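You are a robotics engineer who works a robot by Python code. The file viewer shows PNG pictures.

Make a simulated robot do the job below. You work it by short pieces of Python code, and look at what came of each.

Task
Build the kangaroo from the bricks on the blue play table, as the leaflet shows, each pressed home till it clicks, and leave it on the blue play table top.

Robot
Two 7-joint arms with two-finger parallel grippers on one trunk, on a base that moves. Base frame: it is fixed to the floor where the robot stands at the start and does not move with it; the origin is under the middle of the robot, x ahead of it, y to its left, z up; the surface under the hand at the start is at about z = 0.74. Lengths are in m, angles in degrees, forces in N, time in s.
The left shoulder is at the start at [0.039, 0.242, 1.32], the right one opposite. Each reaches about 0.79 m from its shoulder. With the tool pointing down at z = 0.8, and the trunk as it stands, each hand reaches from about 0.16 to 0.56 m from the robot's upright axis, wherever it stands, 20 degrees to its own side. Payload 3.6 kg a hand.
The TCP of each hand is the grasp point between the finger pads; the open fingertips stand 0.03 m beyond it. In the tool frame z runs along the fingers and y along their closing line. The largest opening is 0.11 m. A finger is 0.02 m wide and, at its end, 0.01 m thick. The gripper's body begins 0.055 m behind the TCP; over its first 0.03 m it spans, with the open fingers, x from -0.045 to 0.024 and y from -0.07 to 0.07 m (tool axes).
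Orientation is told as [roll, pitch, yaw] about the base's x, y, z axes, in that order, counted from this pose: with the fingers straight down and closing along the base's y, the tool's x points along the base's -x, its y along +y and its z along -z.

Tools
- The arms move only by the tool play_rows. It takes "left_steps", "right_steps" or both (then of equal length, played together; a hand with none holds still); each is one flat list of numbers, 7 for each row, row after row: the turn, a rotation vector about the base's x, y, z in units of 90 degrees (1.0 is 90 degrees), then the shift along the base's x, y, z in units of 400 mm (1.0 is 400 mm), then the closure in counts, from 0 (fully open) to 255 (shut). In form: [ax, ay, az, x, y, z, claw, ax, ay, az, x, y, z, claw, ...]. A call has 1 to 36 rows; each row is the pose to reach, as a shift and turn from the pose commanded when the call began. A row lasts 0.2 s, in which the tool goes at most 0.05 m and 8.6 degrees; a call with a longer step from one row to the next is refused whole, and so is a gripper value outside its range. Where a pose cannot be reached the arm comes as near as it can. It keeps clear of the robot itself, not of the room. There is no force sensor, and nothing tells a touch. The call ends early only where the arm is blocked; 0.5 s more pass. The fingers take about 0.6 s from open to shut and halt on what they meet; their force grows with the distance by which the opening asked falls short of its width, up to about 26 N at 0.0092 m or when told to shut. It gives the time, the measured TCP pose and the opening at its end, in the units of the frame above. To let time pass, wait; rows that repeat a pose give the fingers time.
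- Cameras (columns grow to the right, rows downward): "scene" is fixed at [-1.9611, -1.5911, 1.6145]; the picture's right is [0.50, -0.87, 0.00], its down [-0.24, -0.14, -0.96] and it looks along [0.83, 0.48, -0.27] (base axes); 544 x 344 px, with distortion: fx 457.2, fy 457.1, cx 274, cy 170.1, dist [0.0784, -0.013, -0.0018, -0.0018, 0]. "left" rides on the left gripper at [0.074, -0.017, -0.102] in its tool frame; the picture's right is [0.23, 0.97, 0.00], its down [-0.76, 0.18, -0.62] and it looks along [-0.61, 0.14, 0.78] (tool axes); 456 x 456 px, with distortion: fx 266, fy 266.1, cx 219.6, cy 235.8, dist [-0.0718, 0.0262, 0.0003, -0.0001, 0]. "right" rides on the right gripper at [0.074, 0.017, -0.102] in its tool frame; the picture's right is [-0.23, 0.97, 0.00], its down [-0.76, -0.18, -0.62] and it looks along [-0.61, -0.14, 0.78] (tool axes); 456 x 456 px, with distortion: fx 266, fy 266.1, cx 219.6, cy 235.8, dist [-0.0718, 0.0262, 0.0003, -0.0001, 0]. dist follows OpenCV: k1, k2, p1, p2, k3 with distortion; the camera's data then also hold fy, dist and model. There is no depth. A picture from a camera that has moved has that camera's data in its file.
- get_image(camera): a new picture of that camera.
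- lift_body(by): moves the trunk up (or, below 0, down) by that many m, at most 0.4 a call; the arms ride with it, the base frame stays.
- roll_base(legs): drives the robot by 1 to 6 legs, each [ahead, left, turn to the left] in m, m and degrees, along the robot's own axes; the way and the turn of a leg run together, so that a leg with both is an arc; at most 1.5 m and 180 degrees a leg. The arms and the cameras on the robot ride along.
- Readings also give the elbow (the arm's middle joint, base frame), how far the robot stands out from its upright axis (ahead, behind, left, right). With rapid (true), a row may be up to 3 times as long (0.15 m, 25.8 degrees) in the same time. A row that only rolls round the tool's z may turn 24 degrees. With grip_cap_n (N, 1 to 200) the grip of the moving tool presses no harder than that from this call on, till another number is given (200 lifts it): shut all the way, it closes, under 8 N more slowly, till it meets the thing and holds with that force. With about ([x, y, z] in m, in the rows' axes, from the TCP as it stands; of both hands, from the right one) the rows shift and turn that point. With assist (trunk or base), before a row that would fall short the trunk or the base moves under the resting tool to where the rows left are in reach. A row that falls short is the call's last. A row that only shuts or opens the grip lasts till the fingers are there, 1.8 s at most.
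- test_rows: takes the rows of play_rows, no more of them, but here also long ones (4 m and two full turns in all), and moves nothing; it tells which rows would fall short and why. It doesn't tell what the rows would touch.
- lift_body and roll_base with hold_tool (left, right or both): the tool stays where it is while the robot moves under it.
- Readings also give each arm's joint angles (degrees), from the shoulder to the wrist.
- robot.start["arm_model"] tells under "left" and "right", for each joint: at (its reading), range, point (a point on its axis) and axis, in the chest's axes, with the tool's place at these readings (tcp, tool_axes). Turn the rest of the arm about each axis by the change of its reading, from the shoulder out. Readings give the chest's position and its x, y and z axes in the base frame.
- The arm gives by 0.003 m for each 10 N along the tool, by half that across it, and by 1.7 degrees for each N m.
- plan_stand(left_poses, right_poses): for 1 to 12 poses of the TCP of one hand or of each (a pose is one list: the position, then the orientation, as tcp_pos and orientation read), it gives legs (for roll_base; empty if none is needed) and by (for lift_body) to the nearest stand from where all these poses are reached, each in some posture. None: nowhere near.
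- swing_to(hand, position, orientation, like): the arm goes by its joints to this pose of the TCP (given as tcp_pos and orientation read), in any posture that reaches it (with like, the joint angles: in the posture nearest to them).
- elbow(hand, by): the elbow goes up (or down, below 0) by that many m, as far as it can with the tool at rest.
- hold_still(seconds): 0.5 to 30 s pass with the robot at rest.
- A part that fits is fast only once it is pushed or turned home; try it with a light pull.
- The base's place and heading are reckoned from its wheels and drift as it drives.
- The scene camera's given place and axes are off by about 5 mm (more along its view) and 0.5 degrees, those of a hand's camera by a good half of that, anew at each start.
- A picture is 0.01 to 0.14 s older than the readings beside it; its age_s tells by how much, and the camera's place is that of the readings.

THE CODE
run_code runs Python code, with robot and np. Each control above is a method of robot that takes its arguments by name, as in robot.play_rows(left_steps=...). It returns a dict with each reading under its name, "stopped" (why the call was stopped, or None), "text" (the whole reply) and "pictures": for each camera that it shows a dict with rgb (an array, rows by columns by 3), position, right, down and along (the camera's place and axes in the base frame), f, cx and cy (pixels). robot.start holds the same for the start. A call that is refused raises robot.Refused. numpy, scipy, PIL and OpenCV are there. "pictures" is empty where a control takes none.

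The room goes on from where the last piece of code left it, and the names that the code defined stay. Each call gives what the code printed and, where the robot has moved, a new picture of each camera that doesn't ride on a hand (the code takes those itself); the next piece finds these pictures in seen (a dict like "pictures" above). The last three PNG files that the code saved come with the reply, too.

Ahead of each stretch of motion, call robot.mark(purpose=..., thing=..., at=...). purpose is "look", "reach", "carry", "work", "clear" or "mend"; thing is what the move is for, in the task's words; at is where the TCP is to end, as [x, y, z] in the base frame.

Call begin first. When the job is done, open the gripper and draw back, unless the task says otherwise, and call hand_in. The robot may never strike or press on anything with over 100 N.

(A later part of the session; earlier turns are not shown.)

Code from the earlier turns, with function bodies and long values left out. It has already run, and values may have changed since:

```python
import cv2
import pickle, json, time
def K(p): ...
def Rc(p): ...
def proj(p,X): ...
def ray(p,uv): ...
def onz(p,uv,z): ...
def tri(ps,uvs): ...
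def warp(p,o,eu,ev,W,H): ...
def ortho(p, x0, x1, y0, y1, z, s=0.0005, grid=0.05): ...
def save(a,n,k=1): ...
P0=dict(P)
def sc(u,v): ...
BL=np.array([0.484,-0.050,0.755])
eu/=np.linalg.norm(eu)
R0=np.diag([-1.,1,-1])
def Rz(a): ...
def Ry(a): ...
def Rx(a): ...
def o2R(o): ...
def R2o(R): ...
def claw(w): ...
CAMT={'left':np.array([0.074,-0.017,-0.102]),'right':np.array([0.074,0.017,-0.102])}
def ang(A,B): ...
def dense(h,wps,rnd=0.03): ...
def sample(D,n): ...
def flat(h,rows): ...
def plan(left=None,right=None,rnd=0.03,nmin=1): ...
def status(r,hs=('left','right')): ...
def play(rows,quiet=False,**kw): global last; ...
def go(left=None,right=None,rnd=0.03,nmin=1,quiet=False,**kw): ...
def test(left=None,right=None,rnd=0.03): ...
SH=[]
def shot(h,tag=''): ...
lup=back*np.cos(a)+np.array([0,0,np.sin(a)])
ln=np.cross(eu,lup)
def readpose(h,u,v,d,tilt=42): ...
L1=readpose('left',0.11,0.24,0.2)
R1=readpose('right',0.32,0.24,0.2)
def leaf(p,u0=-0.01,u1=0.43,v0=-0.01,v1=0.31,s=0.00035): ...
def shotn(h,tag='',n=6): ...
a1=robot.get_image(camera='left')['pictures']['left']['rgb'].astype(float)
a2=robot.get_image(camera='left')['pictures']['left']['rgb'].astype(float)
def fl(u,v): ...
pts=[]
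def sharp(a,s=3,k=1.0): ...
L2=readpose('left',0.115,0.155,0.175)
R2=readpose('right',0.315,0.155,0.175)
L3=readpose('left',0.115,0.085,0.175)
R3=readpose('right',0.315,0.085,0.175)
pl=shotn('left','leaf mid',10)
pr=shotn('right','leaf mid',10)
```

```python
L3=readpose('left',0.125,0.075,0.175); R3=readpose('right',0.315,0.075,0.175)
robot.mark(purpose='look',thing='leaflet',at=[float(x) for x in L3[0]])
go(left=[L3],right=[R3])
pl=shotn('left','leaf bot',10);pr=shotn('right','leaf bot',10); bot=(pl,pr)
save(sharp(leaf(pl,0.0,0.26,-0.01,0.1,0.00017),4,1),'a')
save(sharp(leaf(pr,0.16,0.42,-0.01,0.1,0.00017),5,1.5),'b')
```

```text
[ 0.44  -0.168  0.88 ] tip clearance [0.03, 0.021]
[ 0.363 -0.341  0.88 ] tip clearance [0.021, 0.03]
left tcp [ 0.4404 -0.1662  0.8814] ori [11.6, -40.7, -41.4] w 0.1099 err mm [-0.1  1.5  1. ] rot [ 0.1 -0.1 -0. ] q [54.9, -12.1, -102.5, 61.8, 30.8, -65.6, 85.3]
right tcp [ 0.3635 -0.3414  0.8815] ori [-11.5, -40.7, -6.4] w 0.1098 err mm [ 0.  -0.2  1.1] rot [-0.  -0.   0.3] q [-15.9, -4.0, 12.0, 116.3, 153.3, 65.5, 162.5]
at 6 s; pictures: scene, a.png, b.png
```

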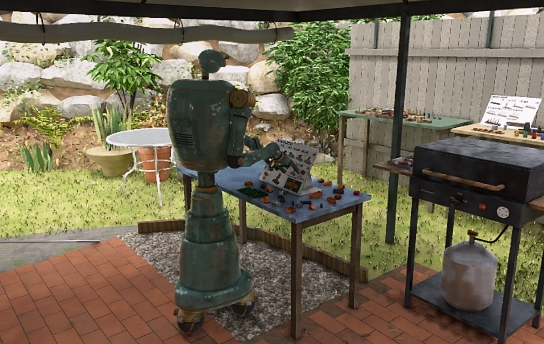

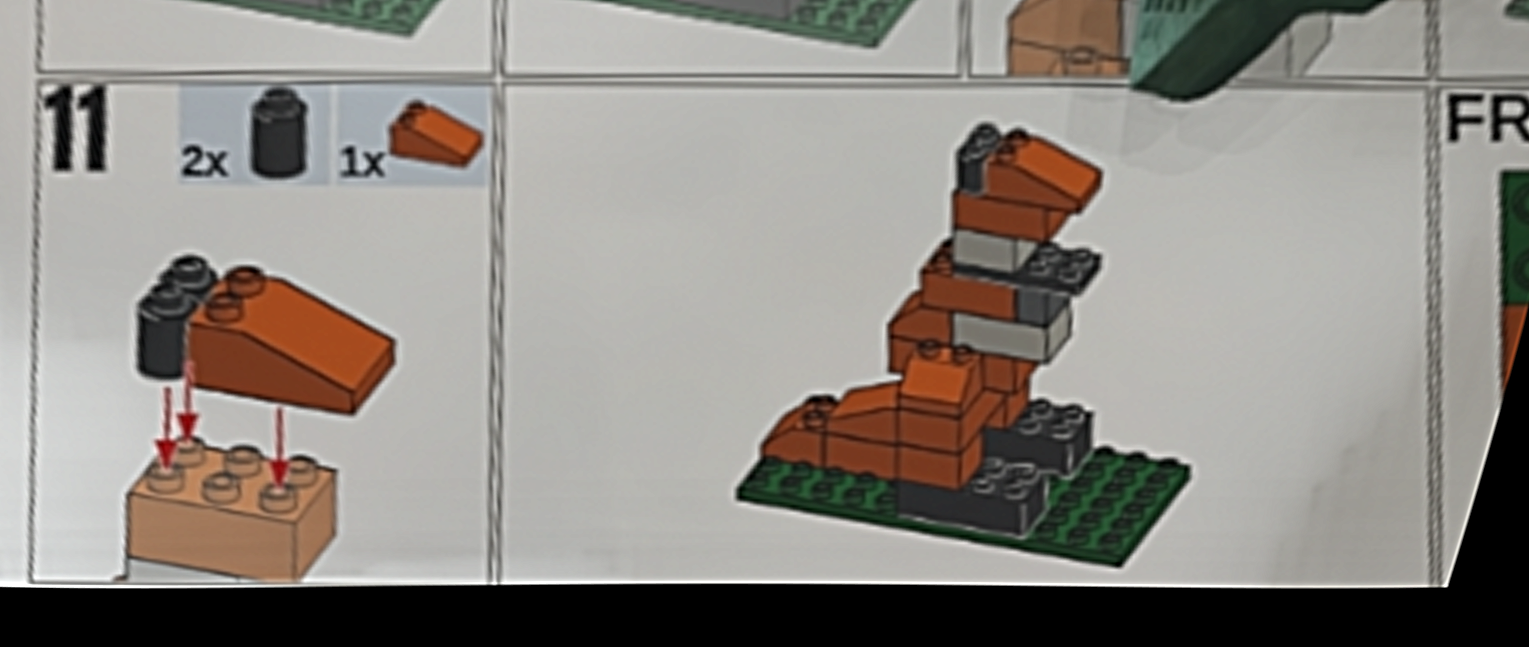

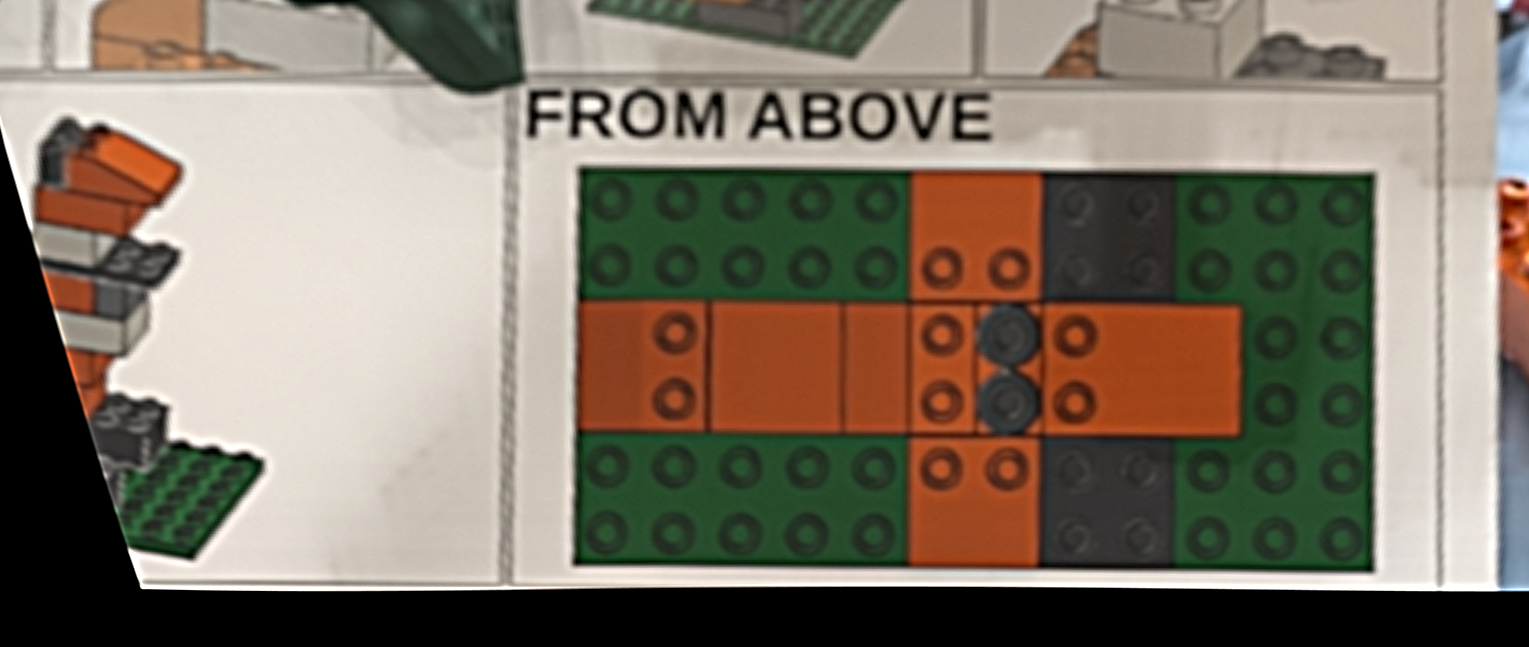

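```python
# model in stud units: name, kind, x0,y0,nx,ny, z0 (brick heights), h, slope dir
PH=1/3
MODEL=[('footA','b',5,0,4,2,0,1,None),('footB','b',5,4,4,2,0,1,None),
('tail23','b',2,2,3,2,0,1,None),('tailtip','s',0,2,2,2,0,1,'-x'),
('legA','b',5,0,2,2,1,1,None),('legB','b',5,4,2,2,1,1,None),('tailsl','s',2,2,3,2,1,1,'-x'),
('hip','b',5,0,2,6,2,1,None),
('body24','b',4,2,4,2,3,1,None),('thighA','s',5,0,2,2,3,1,'-y'),('thighB','s',5,4,2,2,3,1,'+y'),
('belly','b',6,2,3,2,4,1,None),('backsl','s',4,2,2,2,4,1,'-x'),
('g12','b',8,2,1,2,5,1,None),('chest','b',5,2,3,2,5,1,None),
('arms','b',6,2,4,2,6,PH,None),('neck','b',6,2,2,2,6+PH,1,None),('head','b',6,2,3,2,7+PH,1,None),
('earA','r',6,2,1,1,8+PH,1,None),('earB','r',6,3,1,1,8+PH,1,None),('snout','s',7,2,3,2,8+PH,1,'+x')]
def wire(m):
    _,k,x0,y0,nx,ny,z0,h,sd=m; x1,y1,z1=x0+nx,y0+ny,z0+h
    E=[((x0,y0,z0),(x1,y0,z0)),((x1,y0,z0),(x1,y1,z0))]
    if k!='s': E+=[((x0,y0,z0),(x0,y0,z1)),((x1,y0,z0),(x1,y0,z1)),((x1,y1,z0),(x1,y1,z1)),((x0,y0,z1),(x1,y0,z1)),((x1,y0,z1),(x1,y1,z1))]
    return E
fin=sharp(leaf(bot[0],0.0,0.26,-0.01,0.1,0.00017),4,1)
# affine view from plate corners + one height
o=np.array([738,491]);ex=(np.array([1119,556])-o)/12;ey=(np.array([1189,465])-np.array([1119,556]))/6;ez=np.array([0,-38.3])
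k=3; im=cv2.resize(fin[100:590,700:1220],None,fx=2,fy=2,interpolation=cv2.INTER_CUBIC); im2=im.copy()
for m in MODEL:
    for a,b in wire(m):
        f=lambda q:tuple(((o+ex*q[0]+ey*q[1]+ez*q[2]-[700,100])*2).round().astype(int).tolist())
        cv2.line(im2,f(a),f(b),(0,255,255),1,cv2.LINE_AA)
save(np.hstack([im,im2]),'a')
def campose(h,cam,yaw,tilt):
    R=Rz(yaw)@Ry(-tilt)@Rz(-13 if h=='left' else 13)@R0
    return [np.array(cam)-R@CAMT[h],R,0]
PC=np.array([0.235,-0.155,0.76])
LP=campose('left',PC+[0.33*np.cos(np.radians(62)),0.33*np.sin(np.radians(62)),0.175],-118,53); print(LP[0])
test(left=[[[0.40,-0.07,0.96],Rz(-70)@Ry(-46)@Rz(-13)@R0,0],LP])
def T(x,y,z,yaw,w=0.11,v=0.04): return [np.array([x,y,z],float),Rz(yaw)@R0,claw(w),v]
test(right=[T(0.17,-0.42,0.97,10)])
```

```text
[0.3301574  0.0241399  0.93425331]
16 rows: every row is in reach
9 rows: every row is in reach
at 6 s; pictures: scene
```

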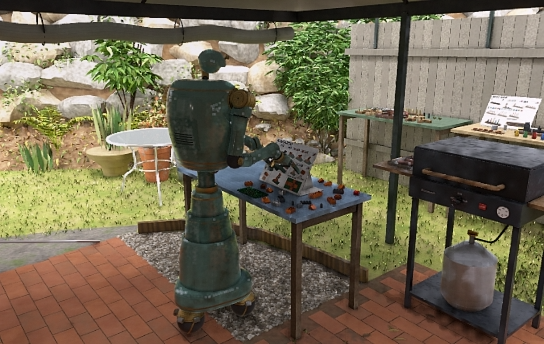

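View /workdir/runs/start0/a.png

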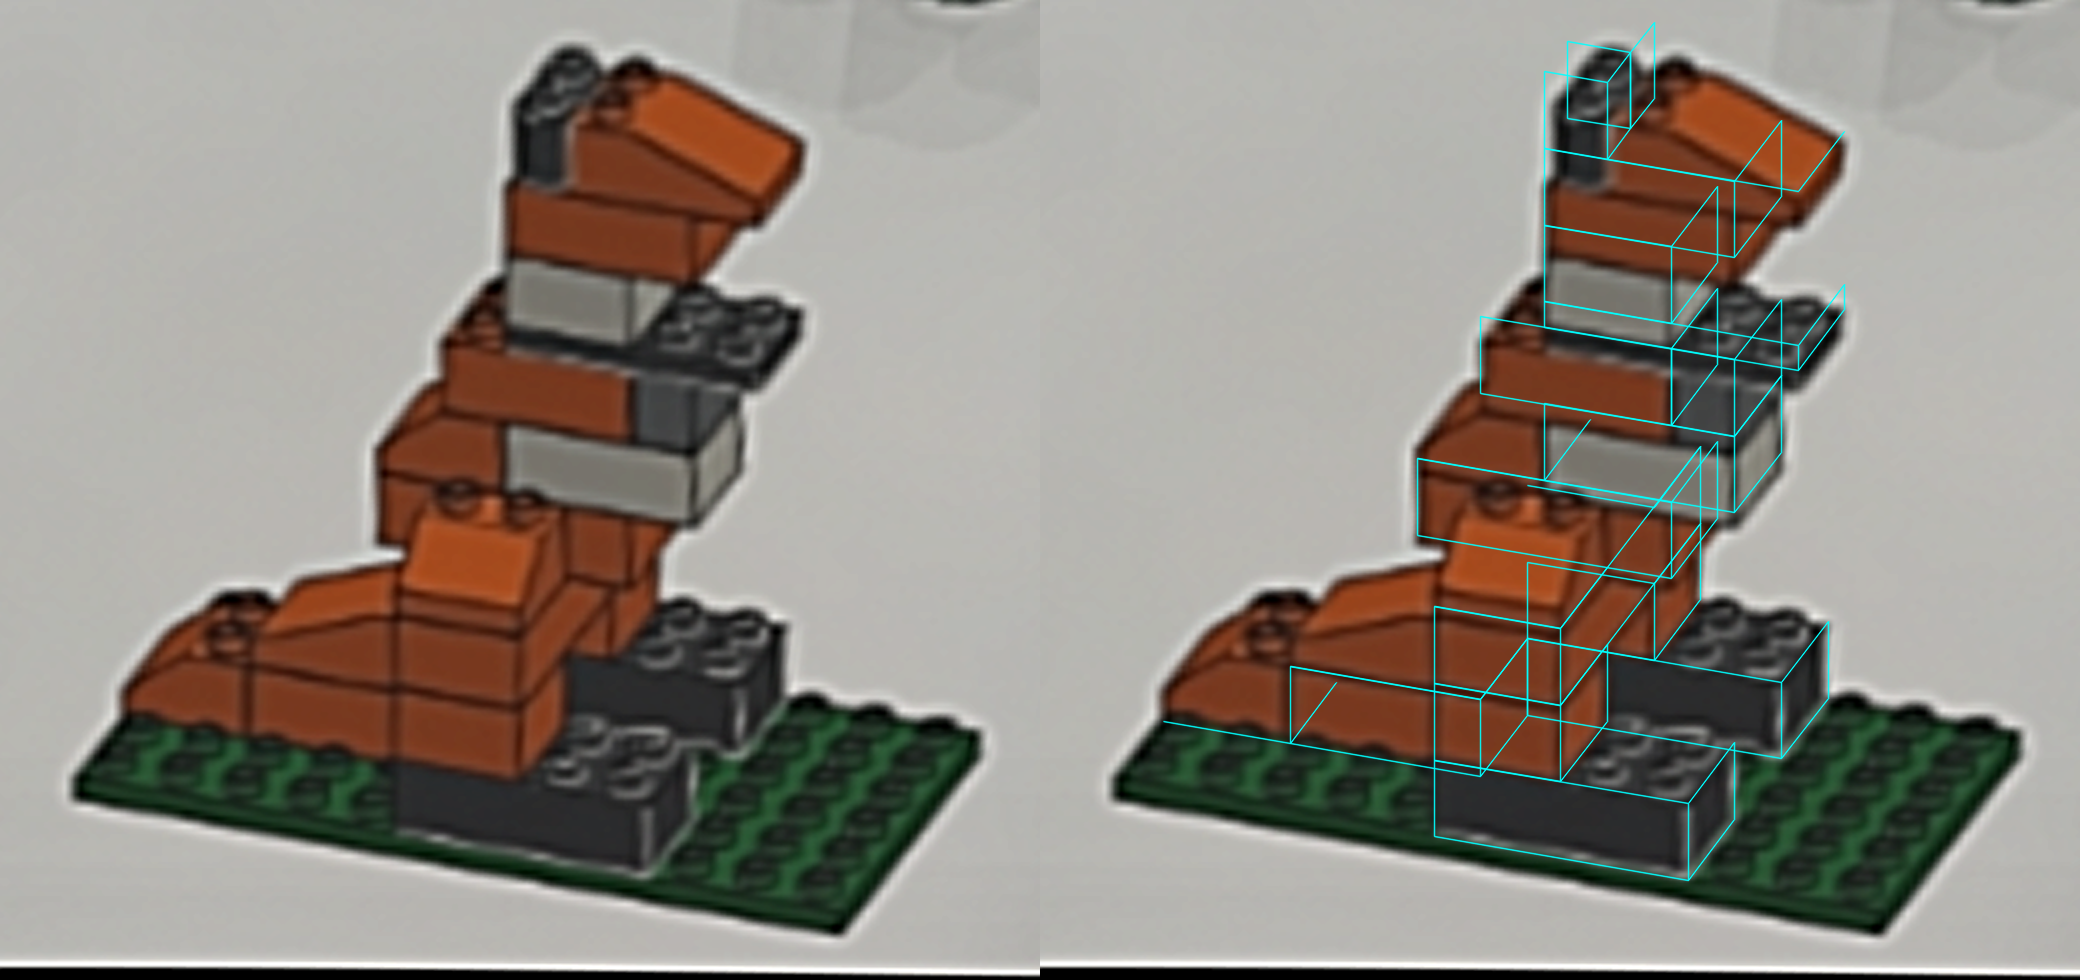

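```python
robot.mark(purpose='reach',thing='dark 2x4 brick',at=[0.17,-0.42,0.97])
go(left=[[[0.39,-0.09,0.95],Rz(-60)@Ry(-46)@Rz(-13)@R0,0],LP],right=[T(0.17,-0.42,0.97,10)],rnd=0.05)
pl=shotn('left','park');pr=shotn('right','survey1')
save(pl['rgb'][::-1,::-1],'a',2);save(pr['rgb'][::-1,::-1],'b',2)
save(ortho(pr,0.02,0.5,-0.78,-0.1,0.77,0.0005),'c')
```

```text
left tcp [0.33   0.0243 0.9352] ori [16.5, -51.0, -139.0] w 0.1099 err mm [-0.2  0.2  0.9] rot [ 0.1 -0.  -0.1] q [89.3, 18.6, -141.1, 91.6, -4.5, 36.4, 26.6]
right tcp [ 0.1714 -0.4204  0.9696] ori [-0.2, 0.1, 9.9] w 0.1098 err mm [ 1.4 -0.4 -0.4] rot [-0.2  0.1 -0.1] q [-31.1, 21.4, 35.8, 137.2, 158.8, 146.8, 104.6]
at 10 s; pictures: scene, a.png, b.png, c.png
```

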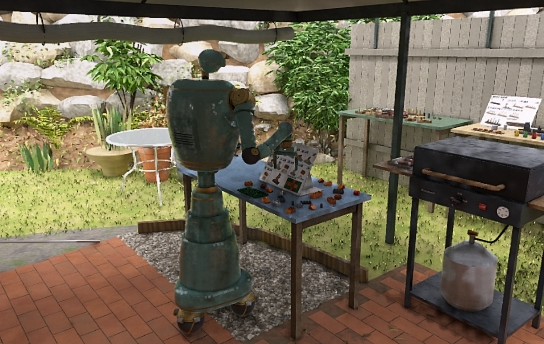

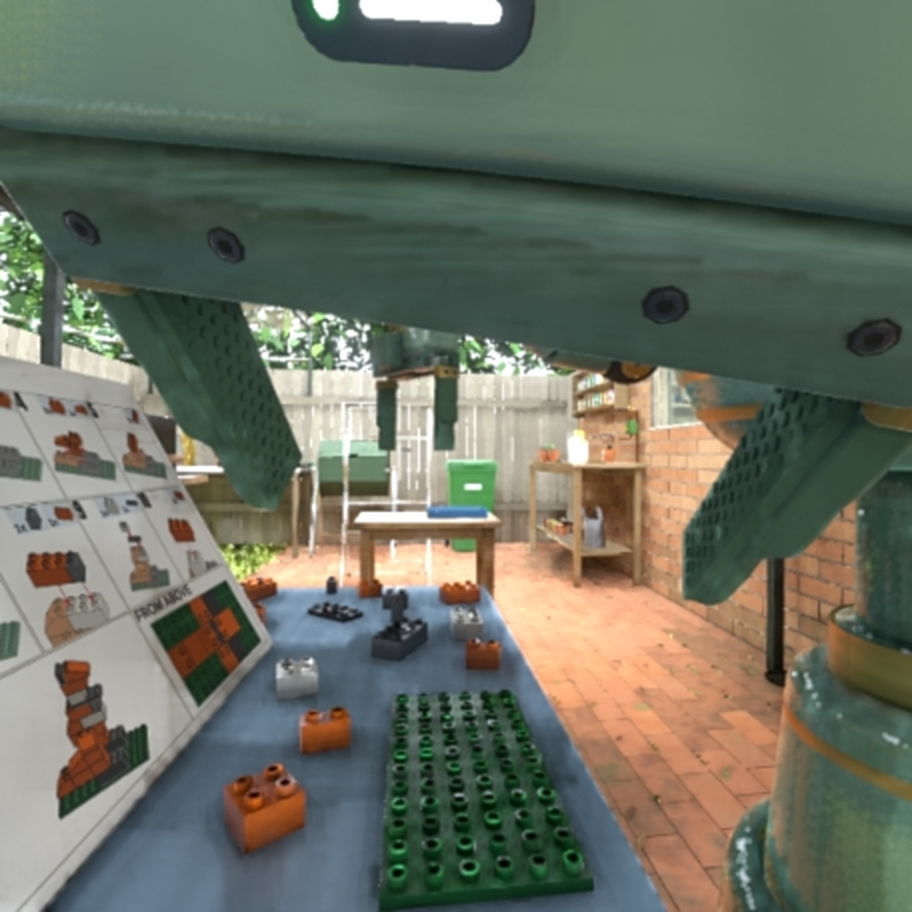

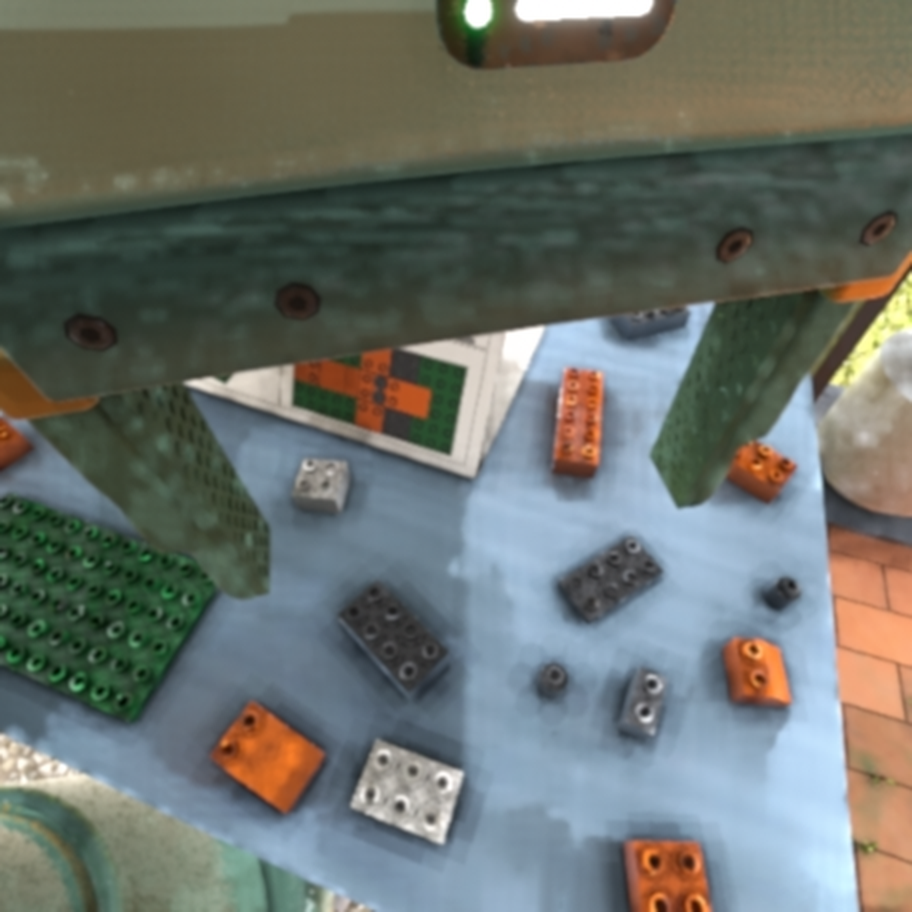

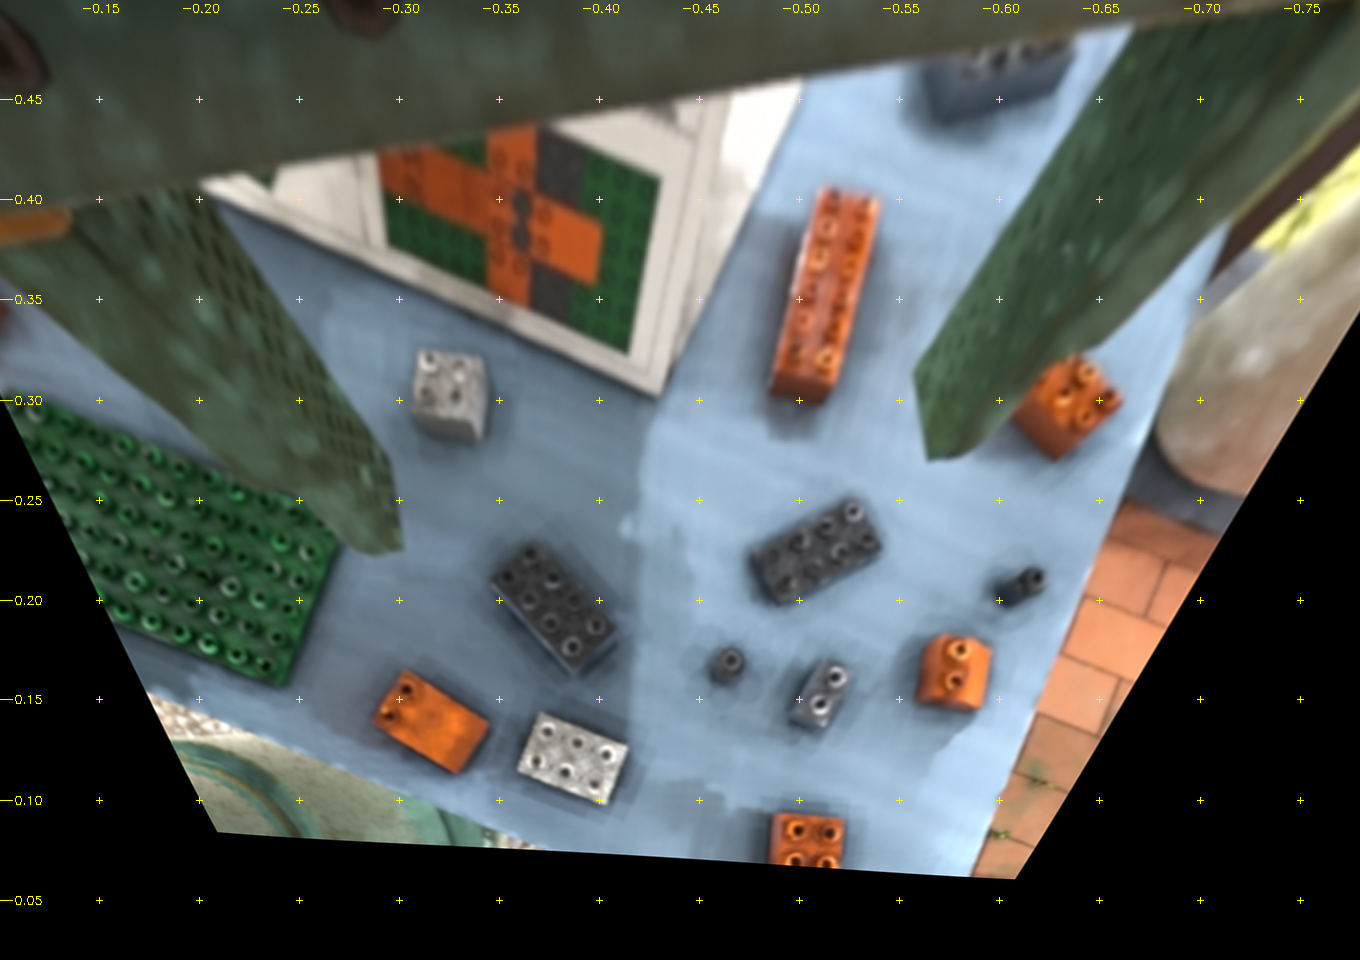

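```python
import os; print(os.cpu_count())
try:
    import numba; print('numba')
except Exception as e: print(e)
print(os.popen('which gcc cc g++').read())
def vcam(p,X,size=0.12,N=700,up=(0,0,1)):
    # upright virtual view of point X, 'size' metres across
    a=np.array(X)-p['position']; d=np.linalg.norm(a); a/=d
    if abs(a[2])>0.93: dn=-p['down']; dn=dn-a*(dn@a)
    else: dn=-np.array(up,float); dn=dn-a*(dn@a)
    dn/=np.linalg.norm(dn); rt=np.cross(dn,a); s=size/N
    im=warp(p,np.array(X)-rt*s*(N-1)/2-dn*s*(N-1)/2,rt*s,dn*s,N,N)
    v=dict(position=p['position'],right=rt,down=dn,along=a,f=d/s,fy=d/s,cx=(N-1)/2,cy=(N-1)/2,dist=np.zeros(5),rgb=im)
    return v
def gam(a,g=0.7): return (255*(a/255.)**g).astype(np.uint8)
v1=vcam(pl,[0.27,-0.1,0.76],0.15);v2=vcam(pl,[0.33,-0.19,0.765],0.12)
save(np.hstack([gam(v1['rgb']),gam(v2['rgb'])]),'a')
v1=vcam(pr,[0.12,-0.35,0.765],0.15);v2=vcam(pr,[0.18,-0.53,0.765],0.18)
save(np.hstack([gam(v1['rgb']),gam(v2['rgb'])]),'b')
```

```text
2
No module named 'numba'
at 10 s; pictures: a.png, b.png
```

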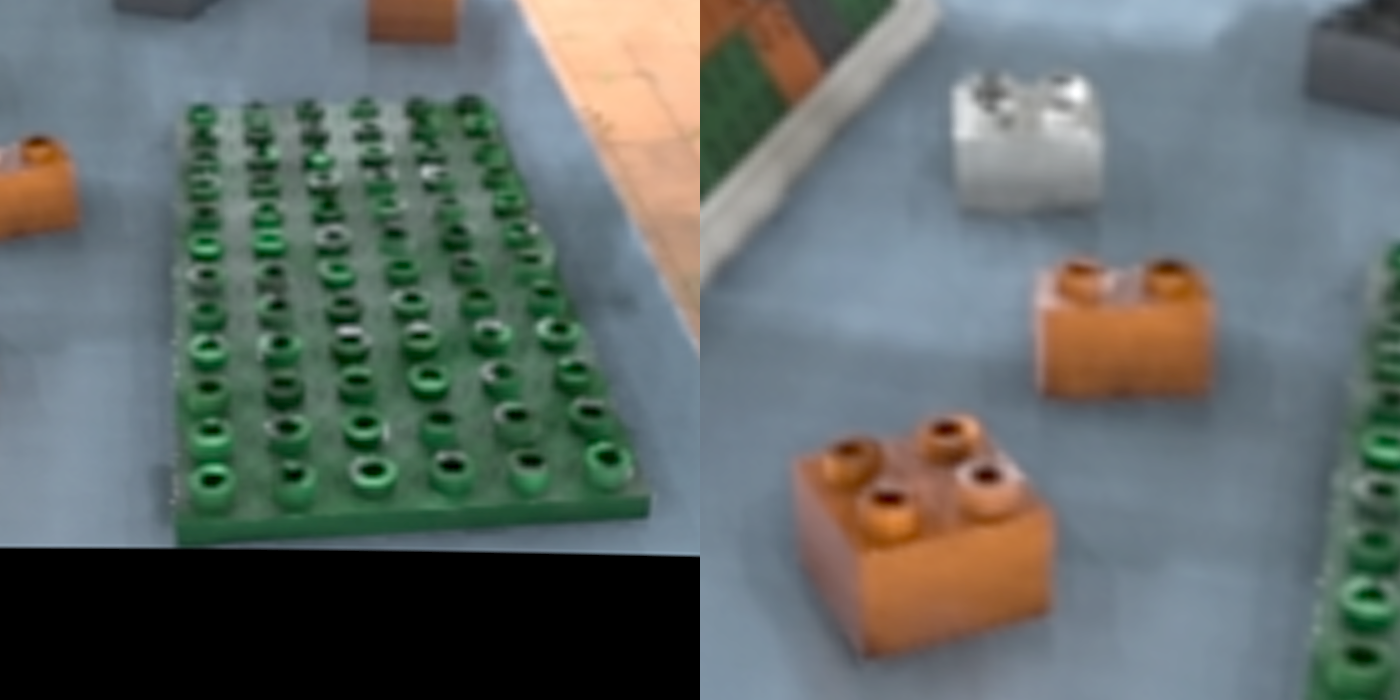

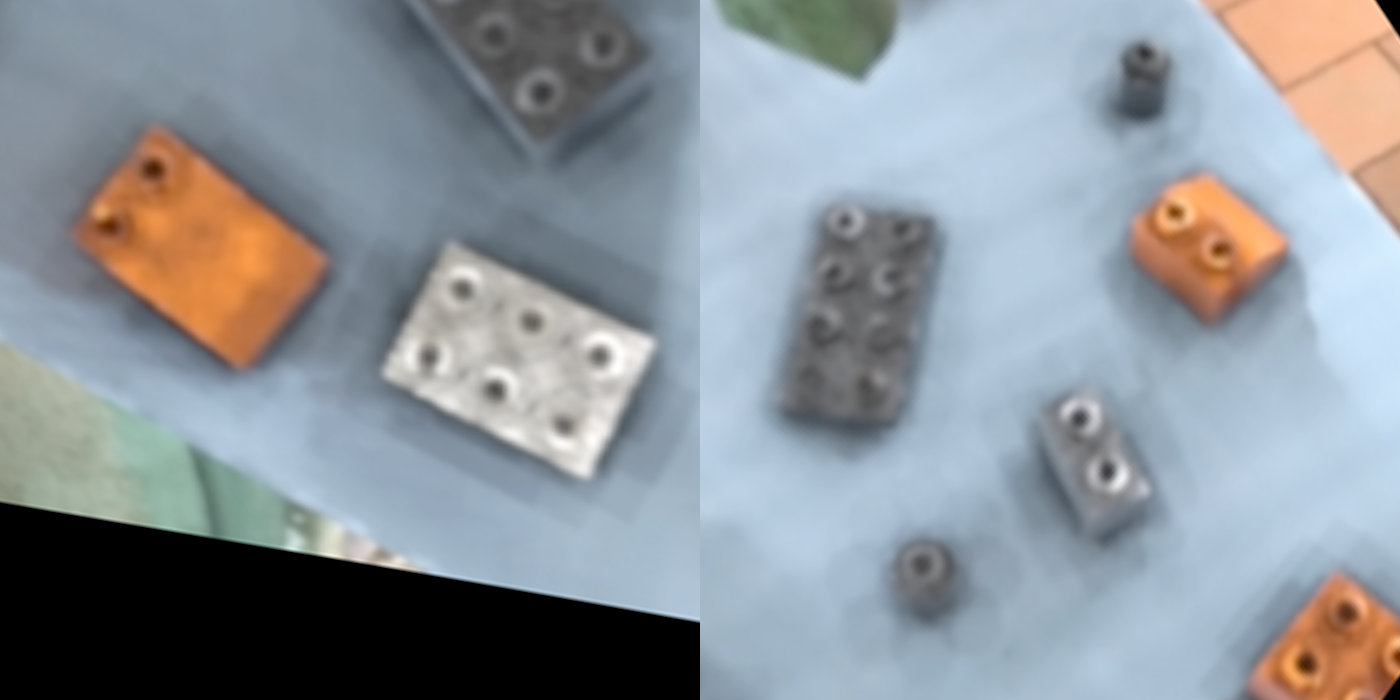

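```python
lib=r'''
G=dict(PIT=0.016,BH=0.0192,SR=0.0047,SH=0.0045,HR=0.0028,GAP=0.0001,LIP=0.005,PL=0.0064)
def shape(kind,nx,ny,h):
    P_=G['PIT']; a=nx*P_/2-G['GAP']; b=ny*P_/2-G['GAP']; F=[]
    if kind=='r':
        n=16; t=np.arange(n+1)*2*np.pi/n; c=np.c_[a*np.cos(t),a*np.sin(t)]
        F.append((np.c_[c[:-1],np.full(n,h)],np.array([0,0,1.]),0))
        for i in range(n):
            m=(t[i]+t[i+1])/2
            F.append((np.array([[*c[i],0],[*c[i+1],0],[*c[i+1],h],[*c[i],h]]),np.array([np.cos(m),np.sin(m),0]),1+i//4))
        return dict(F=F,S=np.array([[0,0,h]]),dim=(a,b,h))
    xs=-a+P_ if kind=='s' else a; l=G['LIP'] if kind=='s' else h
    F.append(([[-a,-b,h],[xs,-b,h],[xs,b,h],[-a,b,h]],[0,0,1],0))
    F.append(([[-a,-b,0],[-a,b,0],[-a,b,h],[-a,-b,h]],[-1,0,0],1))
    F.append(([[a,-b,0],[a,b,0],[a,b,l],[a,-b,l]],[1,0,0],2))
    for s,lb in((-1,3),(1,4)):
        F.append(([[-a,s*b,0],[a,s*b,0],[a,s*b,l]]+([[xs,s*b,h]] if kind=='s' else [])+[[-a,s*b,h]],[0,s,0],lb))
    if kind=='s': F.append(([[xs,-b,h],[a,-b,l],[a,b,l],[xs,b,h]],[h-l,0,a-xs],5))
    F2=[]
    for q,n,lb in F:
        q=np.array(q,float); o=[]
        for u,v in zip(q,np.roll(q,-1,0)):
            m=int(np.ceil(np.linalg.norm(v-u)/0.025)); o+=[u+(v-u)*i/m for i in range(m)]
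        F2.append((np.array(o),np.array(n,float),lb))
    S=[[(i+.5-nx/2)*P_,(j+.5-ny/2)*P_,h] for i in range(1 if kind=='s' else nx) for j in range(ny)]
    return dict(F=F2,S=np.array(S),dim=(a,b,h))
def corners(o):
    sh,R,t=o; a,b,h=sh['dim']
    return np.array([[x,y,z] for x in(-a,0,a) for y in(-b,0,b) for z in(0,h+G['SH'])])@R.T+t
CIR=np.c_[np.cos(np.arange(14)*2*np.pi/14),np.sin(np.arange(14)*2*np.pi/14),np.zeros(14)]*1.015
NL=10
def render(p,objs,roi,S=4):
    u0,v0,w,h=roi; W,H=w*S,h*S
    L=np.zeros((H,W),np.int16); Z=np.zeros((H,W),np.float32)
    C=p['position']; al=p['along']; off=np.array([u0-.5,v0-.5])
    def box(q):
        x0,y0=np.maximum(np.floor(q.min(0)).astype(int),0); x1,y1=np.ceil(q.max(0)).astype(int)+1
        x1=min(x1,W);y1=min(y1,H)
        return None if x1<=x0 or y1<=y0 else (x0,y0,x1,y1)
    for k,(sh,R,t) in enumerate(objs):
        b0=1+k*NL
        for q,n,lb in sh['F']:
            X=q@R.T+t
            if (R@n)@(C-X[0])<=0: continue
            d=(X-C)@al
            if d.min()<0.01: continue
            uv=(proj(p,X)-off)*S-.5; b=box(uv)
            if b is None: continue
            x0,y0,x1,y1=b; uv=uv-[x0,y0]; m=np.zeros((y1-y0,x1-x0),np.uint8)
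            cv2.fillPoly(m,[np.round(uv*16).astype(np.int32)],1,8,4)
            co=np.linalg.lstsq(np.c_[uv,np.ones(len(uv))],1/d,rcond=None)[0].astype(np.float32)
            iz=np.clip(co[0]*np.arange(x1-x0,dtype=np.float32)[None]+(co[1]*np.arange(y1-y0,dtype=np.float32)+co[2])[:,None],1/d.max(),1/d.min())
            up=(m>0)&(iz>Z[y0:y1,x0:x1]); Z[y0:y1,x0:x1][up]=iz[up]; L[y0:y1,x0:x1][up]=b0+lb
        if len(sh['S'])==0: continue
        hh=np.array([0,0,G['SH']])
        loc=np.vstack([CIR*G['SR'],CIR*G['SR']+hh,CIR*G['HR']+hh])
        X=(sh['S'][:,None]+loc[None])@R.T+t; UV=(proj(p,X)-off)*S-.5
        cen=(sh['S']+hh/2)@R.T+t; dd=(cen-C)@al
        for i in np.argsort(-np.linalg.norm(cen-C,axis=1)):
            uv=UV[i]; b=box(uv)
            if b is None or dd[i]<0.02: continue
            x0,y0,x1,y1=b; q=np.round((uv-[x0,y0])*16).astype(np.int32); m=np.zeros((y1-y0,x1-x0),np.uint8)
            cv2.fillConvexPoly(m,cv2.convexHull(q[:28]),6,8,4); cv2.fillConvexPoly(m,q[14:28],7,8,4); cv2.fillConvexPoly(m,q[28:],8,8,4)
            Ls=L[y0:y1,x0:x1]; Zs=Z[y0:y1,x0:x1]
            up=(m>0)&((1/dd[i]>Zs)|((Ls>=b0)&(Ls<b0+NL))); Ls[up]=b0+m[up].astype(np.int16); Zs[up]=1/dd[i]
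    return L
def toolpose(p):
    # nominal tool pose from the picture's nominal camera pose
    s=1 if p['h']=='left' else -1
    return p['Rt'],p['pt']
def gmask(p):
    # True where the gripper hides the scene
    m=np.zeros((456,456),np.uint8)
    if p['h']=='left': cv2.fillPoly(m,[np.array([[0,243],[456,312],[456,456],[0,456]])],1)
    else: cv2.fillPoly(m,[np.array([[0,312],[456,243],[456,456],[0,456]])],1)
    Rt,pt=p['Rt'],p['pt']; w=p['w']/2
    for s in(-1,1):
        for (za,zb,th) in((0.031,-0.004,0.0115),(0.0,-0.056,0.018)):
            X=np.array([[x,s*y,z] for x in(-.0108,.0108) for y in(w-0.0003,w+th) for z in(za,zb)])@Rt.T+pt
            cv2.fillConvexPoly(m,cv2.convexHull(np.round(proj(p,X)*16).astype(np.int32)),1,8,4)
    return cv2.dilate(m,np.ones((5,5),np.uint8))>0
def roi_of(p,objs,m=8):
    uv=proj(p,np.vstack([corners(o) for o in objs]))
    a=np.clip(np.floor(uv.min(0))-m,0,455).astype(int); b=np.clip(np.ceil(uv.max(0))+m,1,456).astype(int)
    return (a[0],a[1],b[0]-a[0],b[1]-a[1])
BLUR={'left':0.75,'right':1.15}
def fit(fn,x0,step,sig=None,sched=(2.0,1.0,0,0),S=4,its=2,verbose=False,cap=8):
    """fn(x)->list of (view,objs,idx of objs that set the mask). sig: prior sigmas"""
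    x=np.array(x0,float); x00=x.copy(); step=np.array(step,float); n=len(x)
    for ex in sched:
      for it in range(its):
        V=fn(x); Hh=np.zeros((n,n)); g=np.zeros(n); rr=[]
        k_=1+ex*0.7
        Vp=[(fn(x+np.eye(n)[j]*step*k_),fn(x-np.eye(n)[j]*step*k_)) for j in range(n)]
        for vi,(p,objs,idx) in enumerate(V):
            roi=roi_of(p,[objs[i] for i in idx],int(7+2*ex)); u0,v0,w,h=roi
            if w<12 or h<12: continue
            L=render(p,objs,roi,S); ob=(L[S//2::S,S//2::S]-1)//NL
            r_=int(4+2*ex); M=cv2.dilate(np.isin(ob,idx).astype(np.uint8),cv2.getStructuringElement(2,(2*r_+1,2*r_+1)))>0
            M&=~p['gm'][v0:v0+h,u0:u0+w]
            if M.sum()<40: continue
            Mf=M.astype(np.float32); hs=3.0+1.5*ex; den=cv2.GaussianBlur(Mf,(0,0),hs)+1e-6
            de=cv2.GaussianBlur(Mf,(0,0),ex)+1e-6 if ex else None
            def op(a):
                if a.ndim==2: a=a[...,None]
                def bl(a,s): return cv2.GaussianBlur(a,(0,0),s).reshape(a.shape)
                am=a*Mf[...,None]; lo=bl(am,hs)/den[...,None]
                if ex: a=bl(am,ex)/de[...,None]
                return (a-lo)[M]
            def dn(a): return cv2.GaussianBlur(cv2.resize(a,(w,h),interpolation=cv2.INTER_AREA),(0,0),BLUR[p['h']])
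            I=op(p['I'][v0:v0+h,u0:u0+w])
            labs=[l for l in np.unique(L[::2,::2][cv2.resize(Mf,(w*S,h*S),interpolation=0)[::2,::2]>0])]
            A=np.hstack([op(dn((L==l).astype(np.float32))) for l in labs]).astype(float)
            wt=np.ones(len(A)); lam=0.02*np.eye(len(labs))
            for _ in range(3):
                Ai=np.linalg.inv(A.T@(A*wt[:,None])+lam); c=Ai@(A.T@(I*wt[:,None])); r=I-A@c
                e=np.sqrt((r*r).mean(1)); s0=max(np.median(e),0.5); wt=1/(1+(e/(2.5*s0))**2)
            lut=np.zeros((len(objs)*NL+2,3),np.float32); lut[labs]=c
            J=[]
            for j in range(n):
                (pa,oa,_),(pb,ob_,_)=Vp[j][0][vi],Vp[j][1][vi]
                if np.allclose(proj(pa,np.vstack([corners(o) for o in oa])),proj(pb,np.vstack([corners(o) for o in ob_])),atol=1e-4,rtol=0) and all(a[0] is b[0] for a,b in zip(oa,ob_)): J.append(np.zeros_like(I)); continue
                d=op(dn(lut[render(pa,oa,roi,S)]-lut[render(pb,ob_,roi,S)]))/(2*k_)
                J.append(d-A@(Ai@(A.T@(d*wt[:,None]))))
            J=np.stack([j.ravel() for j in J],1); W3=np.repeat(wt,3)/(s0*s0*30*(1+ex*ex))
            Hh+=J.T@(J*W3[:,None]); g+=J.T@(r.ravel()*W3); rr.append(round(float(r.std()/I.std()),2))
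        if sig is not None:
            pr_=(step/np.array(sig))**2; Hh+=np.diag(pr_); g+=pr_*(x00-x)/step
        Hh+=1e-4*np.eye(n); dx=np.linalg.solve(Hh,g)*1.15; dx/=max(1,np.abs(dx).max()/cap); x+=dx*step
        if verbose: print(ex,x.round(4),rr)
        if np.abs(dx).max()<0.15: break
    return x,np.sqrt(np.diag(np.linalg.inv(Hh)))*step,rr
def overlay(p,objs,X,size=0.1,N=520,g=0.7,both=True):
    v=vcam(p,X,size,N); im=gam(v['rgb'],g); L=render(v,objs,(0,0,N,N),1)
    L2=np.where(np.isin((L-1)%NL,[7])&(L>0),L-1,L)
    e=(L2!=np.roll(L2,1,0))|(L2!=np.roll(L2,1,1)); o=im.copy(); o[e]=(0.35*o[e]+0.65*np.array([0,255,255])).astype(np.uint8)
    return np.hstack([im,o]) if both else o
'''
exec(lib)
def camR(h):
    s=1 if h=='left' else -1
    p=SH[0] if h=='left' else SH[1]
    return Rc(p)@o2R(p['ori'])
CAMR={h:np.mean([Rc(p)@o2R(p['ori']) for p in SH if p['h']==h],0) for h in('left','right')}
for h in CAMR:
    u,_,vt=np.linalg.svd(CAMR[h]); CAMR[h]=u@vt; print(CAMR[h].round(4))
for p in SH: print(p['h'],((p['position']-p['tcp'])@o2R(p['ori'])).round(4))
def prep(p):
    p['Rt']=Rc(p).T@CAMR[p['h']]; u,_,vt=np.linalg.svd(p['Rt']); p['Rt']=u@vt
    p['pt']=p['position']-p['Rt']@CAMT[p['h']]
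    p['I']=(255*(p.get('f32',p['rgb']).astype(np.float32)/255)**0.8).astype(np.float32); p['gm']=gmask(p); return p
for h in('left','right'):
    P0[h]=dict(P0[h]); P0[h].update(h=h,w=0.11); prep(P0[h])
for p in SH: prep(p)
a=[p['rgb'].copy() for p in(pl,pr)]
for im,p in zip(a,(pl,pr)): im[p['gm']]=im[p['gm']]//2+np.array([100,0,0],np.uint8)
save(np.hstack(a)[::-1,::-1],'a',1.6)
```

```text
[[ 2.273e-01  9.738e-01  5.000e-04]
 [-7.609e-01  1.779e-01 -6.240e-01]
 [-6.077e-01  1.414e-01  7.814e-01]]
[[-0.229   0.9734  0.0014]
 [-0.7621 -0.1784 -0.6225]
 [-0.6057 -0.1436  0.7826]]
left [ 0.0743 -0.0173 -0.1032]
right [ 0.0737  0.0168 -0.1035]
left [ 0.0743 -0.0173 -0.1032]
right [ 0.0737  0.0168 -0.1035]
left [ 0.0735 -0.0156 -0.1032]
right [ 0.0727  0.0181 -0.1034]
left [ 0.0733 -0.0166 -0.1029]
right [ 0.0736  0.0179 -0.1023]
left [ 0.0734 -0.0178 -0.1043]
right [ 0.0736  0.0179 -0.103 ]
at 10 s; pictures: a.png
```

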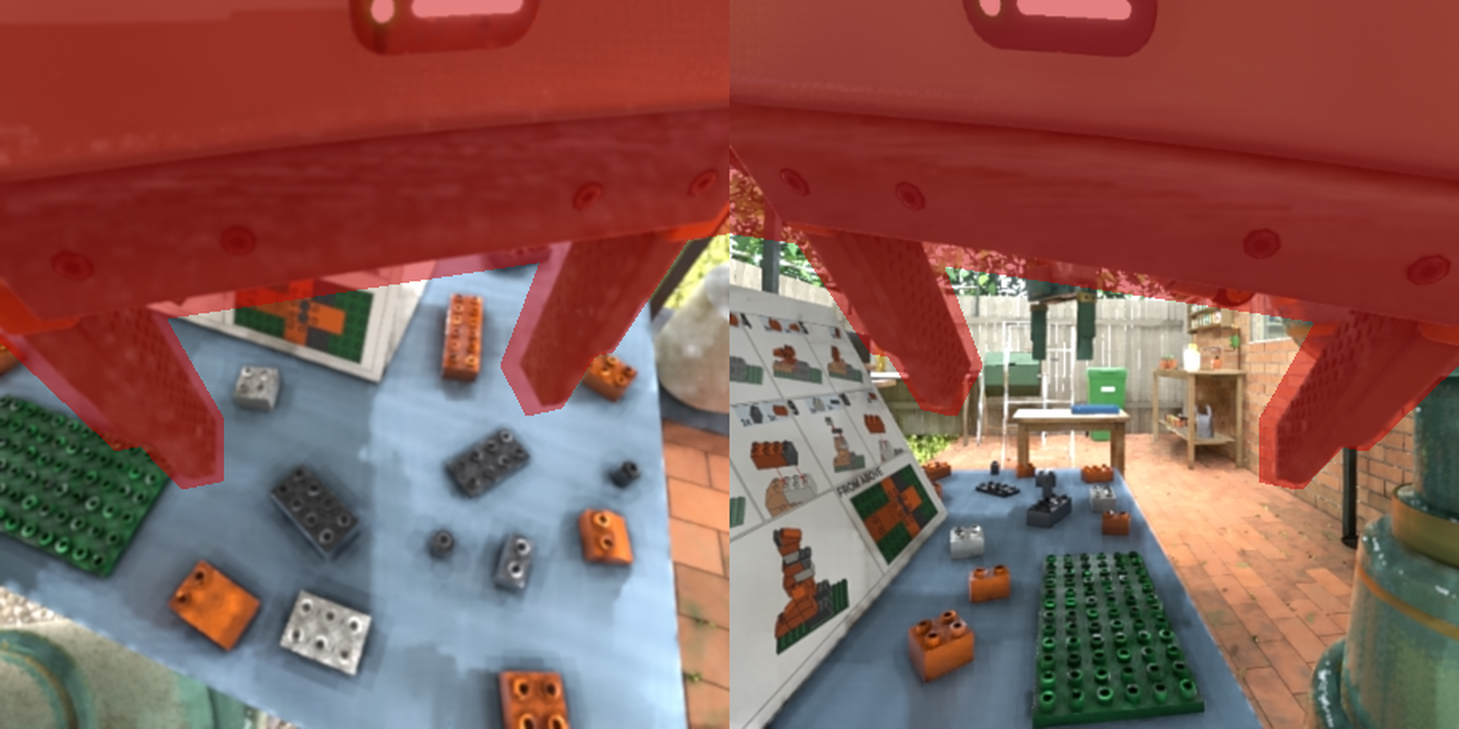

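```python
r=robot.get_image(camera='right'); print(r['text'],r['taken'],r['pictures']['right']['position'],pr['position'])
def obj(sh,x,y,z,yaw): return (sh,Rz(yaw),np.array([x,y,z],float))
PLATE=shape('b',12,6,G['PL'])
# rough plate pose from corners
c1=onz(pr,[fl(133,722),fl(218,592)],0.755); c2=onz(pl,[fl(381,900),fl(593,880),fl(392,697),fl(517,694)],0.755); print(c1,c2)
print(np.linalg.norm(c1[0]-c1[1]),np.linalg.norm(c2[0]-c2[1]),np.linalg.norm(c2[0]-c2[2]))
print(tri([pl,pr],[fl(517,694),fl(133,720)]))
```

```text
taken  [ 0.0959 -0.415   1.0727] [ 0.0959 -0.415   1.0727]
[[ 0.15965521 -0.23297162  0.755     ]
 [ 0.23380469 -0.26384783  0.755     ]] [[ 0.32201183 -0.06722341  0.755     ]
 [ 0.23849085 -0.03453421  0.755     ]
 [ 0.25567266 -0.23999961  0.755     ]
 [ 0.16970566 -0.20101448  0.755     ]]
0.08032113945986219 0.08969022709975638 0.18507431447399267
(array([ 0.15969496, -0.2237344 ,  0.74338496]), [array([ 2.5, -0.2]), array([ 2.9, -3.3])])
at 10 s; pictures: none, as the robot has not moved
```

```python
ZT=0.74
def pnp_plate(p,uv,XY,z):
    X=np.array([[(a-6)*.016,(b-3)*.016,z] for a,b in XY])
    from scipy.optimize import least_squares
    f=lambda x:(proj(p,X@Rz(x[3]).T+x[:3])-np.array(uv)).ravel()
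    s=least_squares(f,[0.235,-0.155,0.74,-110]); return s.x,s.fun.round(1)
xl,e=pnp_plate(pl,[fl(381,900),fl(593,880),fl(392,697),fl(517,694)],[(0,6),(0,0),(12,6),(12,0)],0.0064); print(xl,e)
t0=time.time()
f=lambda x:[(pl,[obj(PLATE,*x)],[0])]
xl,s,rr=fit(f,xl,[.0003,.0003,.0003,.2],sched=(1,0,0)); print(xl,s,rr,time.time()-t0)
c=onz(pr,[fl(133,718),fl(218,592)],0.7464); print(c,np.linalg.norm(c[0]-c[1]))
xr=np.r_[c[0][:2]-(Rz(xl[3])@[.096,-.048,0])[:2],0.74,xl[3]]
f=lambda x:[(pr,[obj(PLATE,*x)],[0])]
xr,s,rr=fit(f,xr,[.0003,.0003,.0003,.2],sched=(2,1,1,0,0),its=3); print(xr,s,rr,time.time()-t0)
save(np.vstack([overlay(pl,[obj(PLATE,*xl)],xl[:3],0.2,600),overlay(pr,[obj(PLATE,*xr)],xr[:3],0.2,600)]),'a')
```

```text
[   0.23835847   -0.15101123    0.73811514 -111.73120187] [ 0.6  0.4 -0.7 -0.1 -1.2 -0.9  1.3  0.3]
[   0.24008997   -0.14969408    0.74033461 -111.37105377] [5.63901480e-05 8.55309758e-05 6.97479123e-05 3.17038491e-02] [0.66] 0.9474003314971924
[[ 0.16348224 -0.22737942  0.7464    ]
 [ 0.23753771 -0.2597562   0.7464    ]] 0.08082368281132538
[   0.23944638   -0.15812082    0.74627782 -111.48311802] [6.49050171e-05 1.02964468e-04 1.34935518e-04 4.29234539e-02] [0.66] 2.9537012577056885
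at 10 s; pictures: a.png
```

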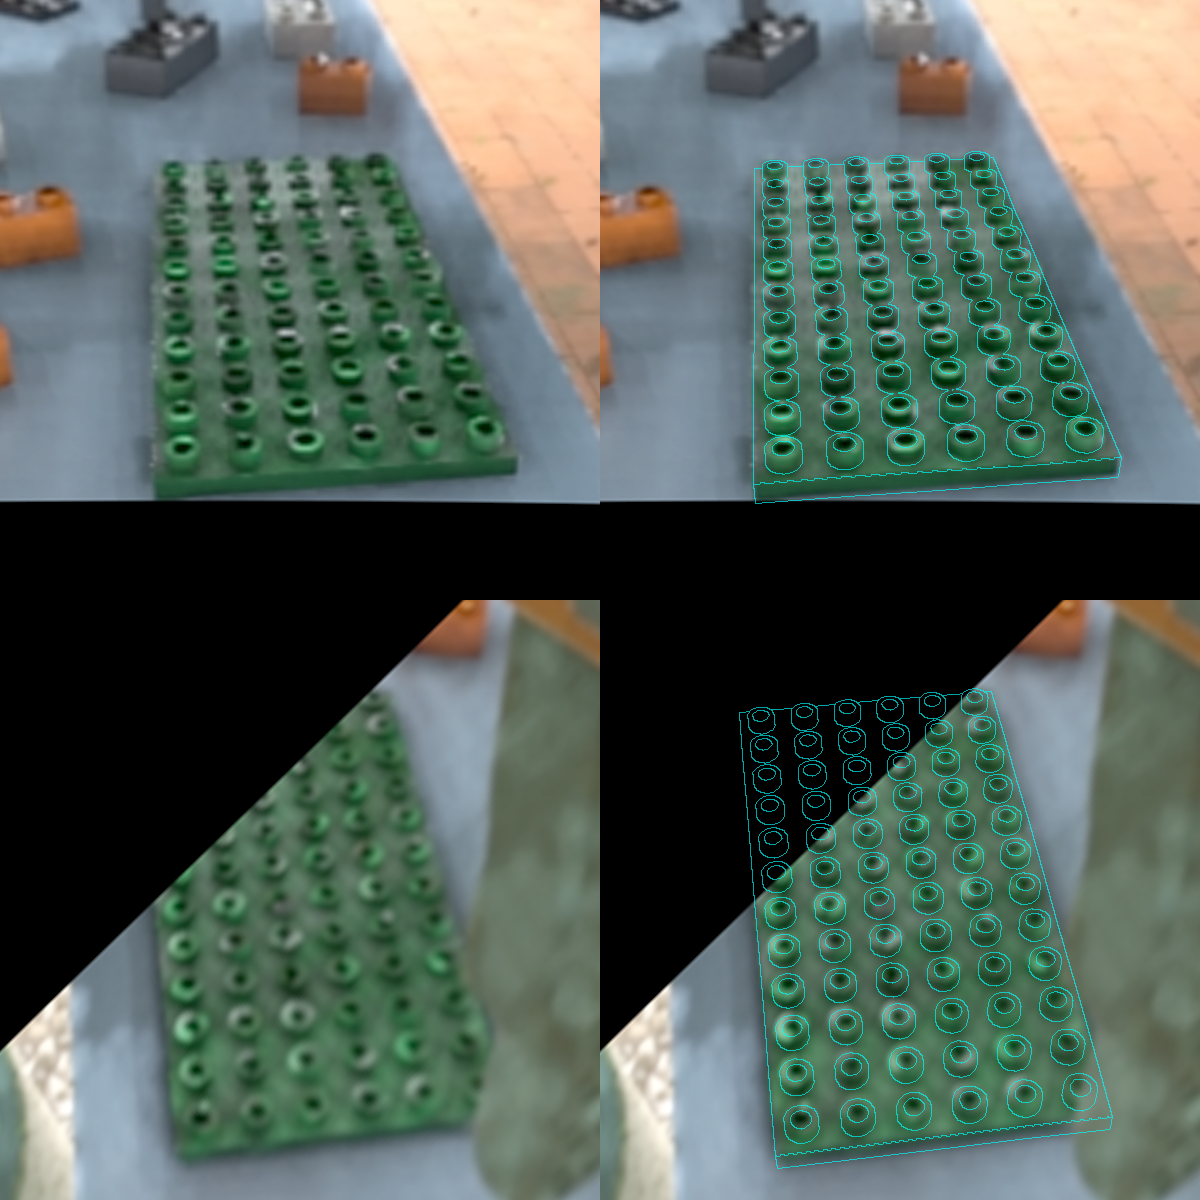

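```python
BH=G['BH']
def mkshapes():
    global SHP,PLATE
    SHP={'24':shape('b',4,2,G['BH']),'23':shape('b',3,2,G['BH']),'22':shape('b',2,2,G['BH']),'26':shape('b',6,2,G['BH']),'12':shape('b',1,2,G['BH']),
     's22':shape('s',2,2,G['BH']),'s32':shape('s',3,2,G['BH']),'p24':shape('b',4,2,G['PL']),'r':shape('r',1,1,G['BH'])}
    PLATE=shape('b',12,6,G.get('BP',G['PL']))
mkshapes()
def top(p,uv,z=0.762): return onz(p,[fl(*uv)],z)[0][:2]
B={} # name: [shape, x,y,z,yaw]
for n,s,uv,yaw,z in [('dark1','24',(393,635),38,.764),('sl32a','s32',(268,755),-120,.758),('lg23','23',(408,790),70,.764),('lg22','22',(322,476),-4,.764),('o26','26',(580,414),-14,.764),
   ('plate24','p24',(611,574),-62,.752),('r1','r',(553,677),0,.764),('r2','r',(785,588),0,.764),('g12','12',(647,697),62,.764),('s22a','s22',(759,668),-92,.76)]:
    B[n]=[s,*top(pr,uv,z),0.743,yaw]
def fitb(n,views,zfree=False,sched=(2,1,0,0),z=None,show=False):
    s=B[n][0]; x0=list(B[n][1:])
    if z is not None: x0[2]=z
    f=lambda x:[(p,[obj(SHP[s],*x)],[0]) for p in views]
    return fit(f,x0,[.0003,.0003,.0004,.8],sig=[1,1,0.01 if zfree else 1e-6,1e-3 if s=='r' else 100],sched=sched,its=3)
ims=[]
for n in B:
    x,s,rr=fitb(n,[pr]); B[n][1:]=list(x); o=str(x.round(4))+str(rr)
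    if n in('lg22','o26','plate24','dark1'):
        x2,s,rr=fitb(n,[P0['right']]); o+=' start view '+str(x2.round(4))+str(rr)
        x3,s,rr=fitb(n,[P0['right'],pr],True); o+=' both '+str(x3.round(4))+str(rr)
    print(n,o)
    ims.append(overlay(pr,[obj(SHP[B[n][0]],*x)],x[:3]+[0,0,.01],0.11 if n=='o26' else 0.085,300,both=False))
save(np.vstack([np.hstack(ims[:5]),np.hstack(ims[5:])]),'a')
```

```text
dark1 [ 0.2015 -0.3755  0.743  42.4193][0.7] start view [ 0.2003 -0.3755  0.743  42.4104][0.68] both [ 0.2006 -0.3757  0.7457 42.7111][0.7, 0.71]
sl32a [   0.1406   -0.311     0.743  -122.869 ][0.57]
lg23 [ 0.1214 -0.3851  0.743  68.6739][0.46]
lg22 [ 0.3098 -0.3249  0.743  -3.5913][0.84] start view [ 0.3116 -0.3214  0.743  -9.7029][0.6] both [ 0.3111 -0.3213  0.7455 -9.6105][0.6, 0.74]
o26 [  0.3635  -0.5163   0.743  -14.1143][0.61] start view [  0.3633  -0.5172   0.743  -13.9131][0.65] both [  0.3626  -0.516    0.7445 -13.9912][0.66, 0.62]
plate24 [  0.233   -0.5142   0.743  -62.5113][0.68] start view [  0.2334  -0.5145   0.743  -61.3311][0.66] both [  0.2334  -0.5139   0.7446 -61.6478][0.66, 0.68]
r1 [ 0.1706 -0.4658  0.743   0.    ][0.49]
r2 [ 0.2127 -0.6207  0.743   0.    ][0.36]
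g12 [ 0.1547 -0.5117  0.743  66.9883][0.9]
s22a [  0.1668  -0.589    0.743  -98.9107][0.61]
at 10 s; pictures: a.png
```

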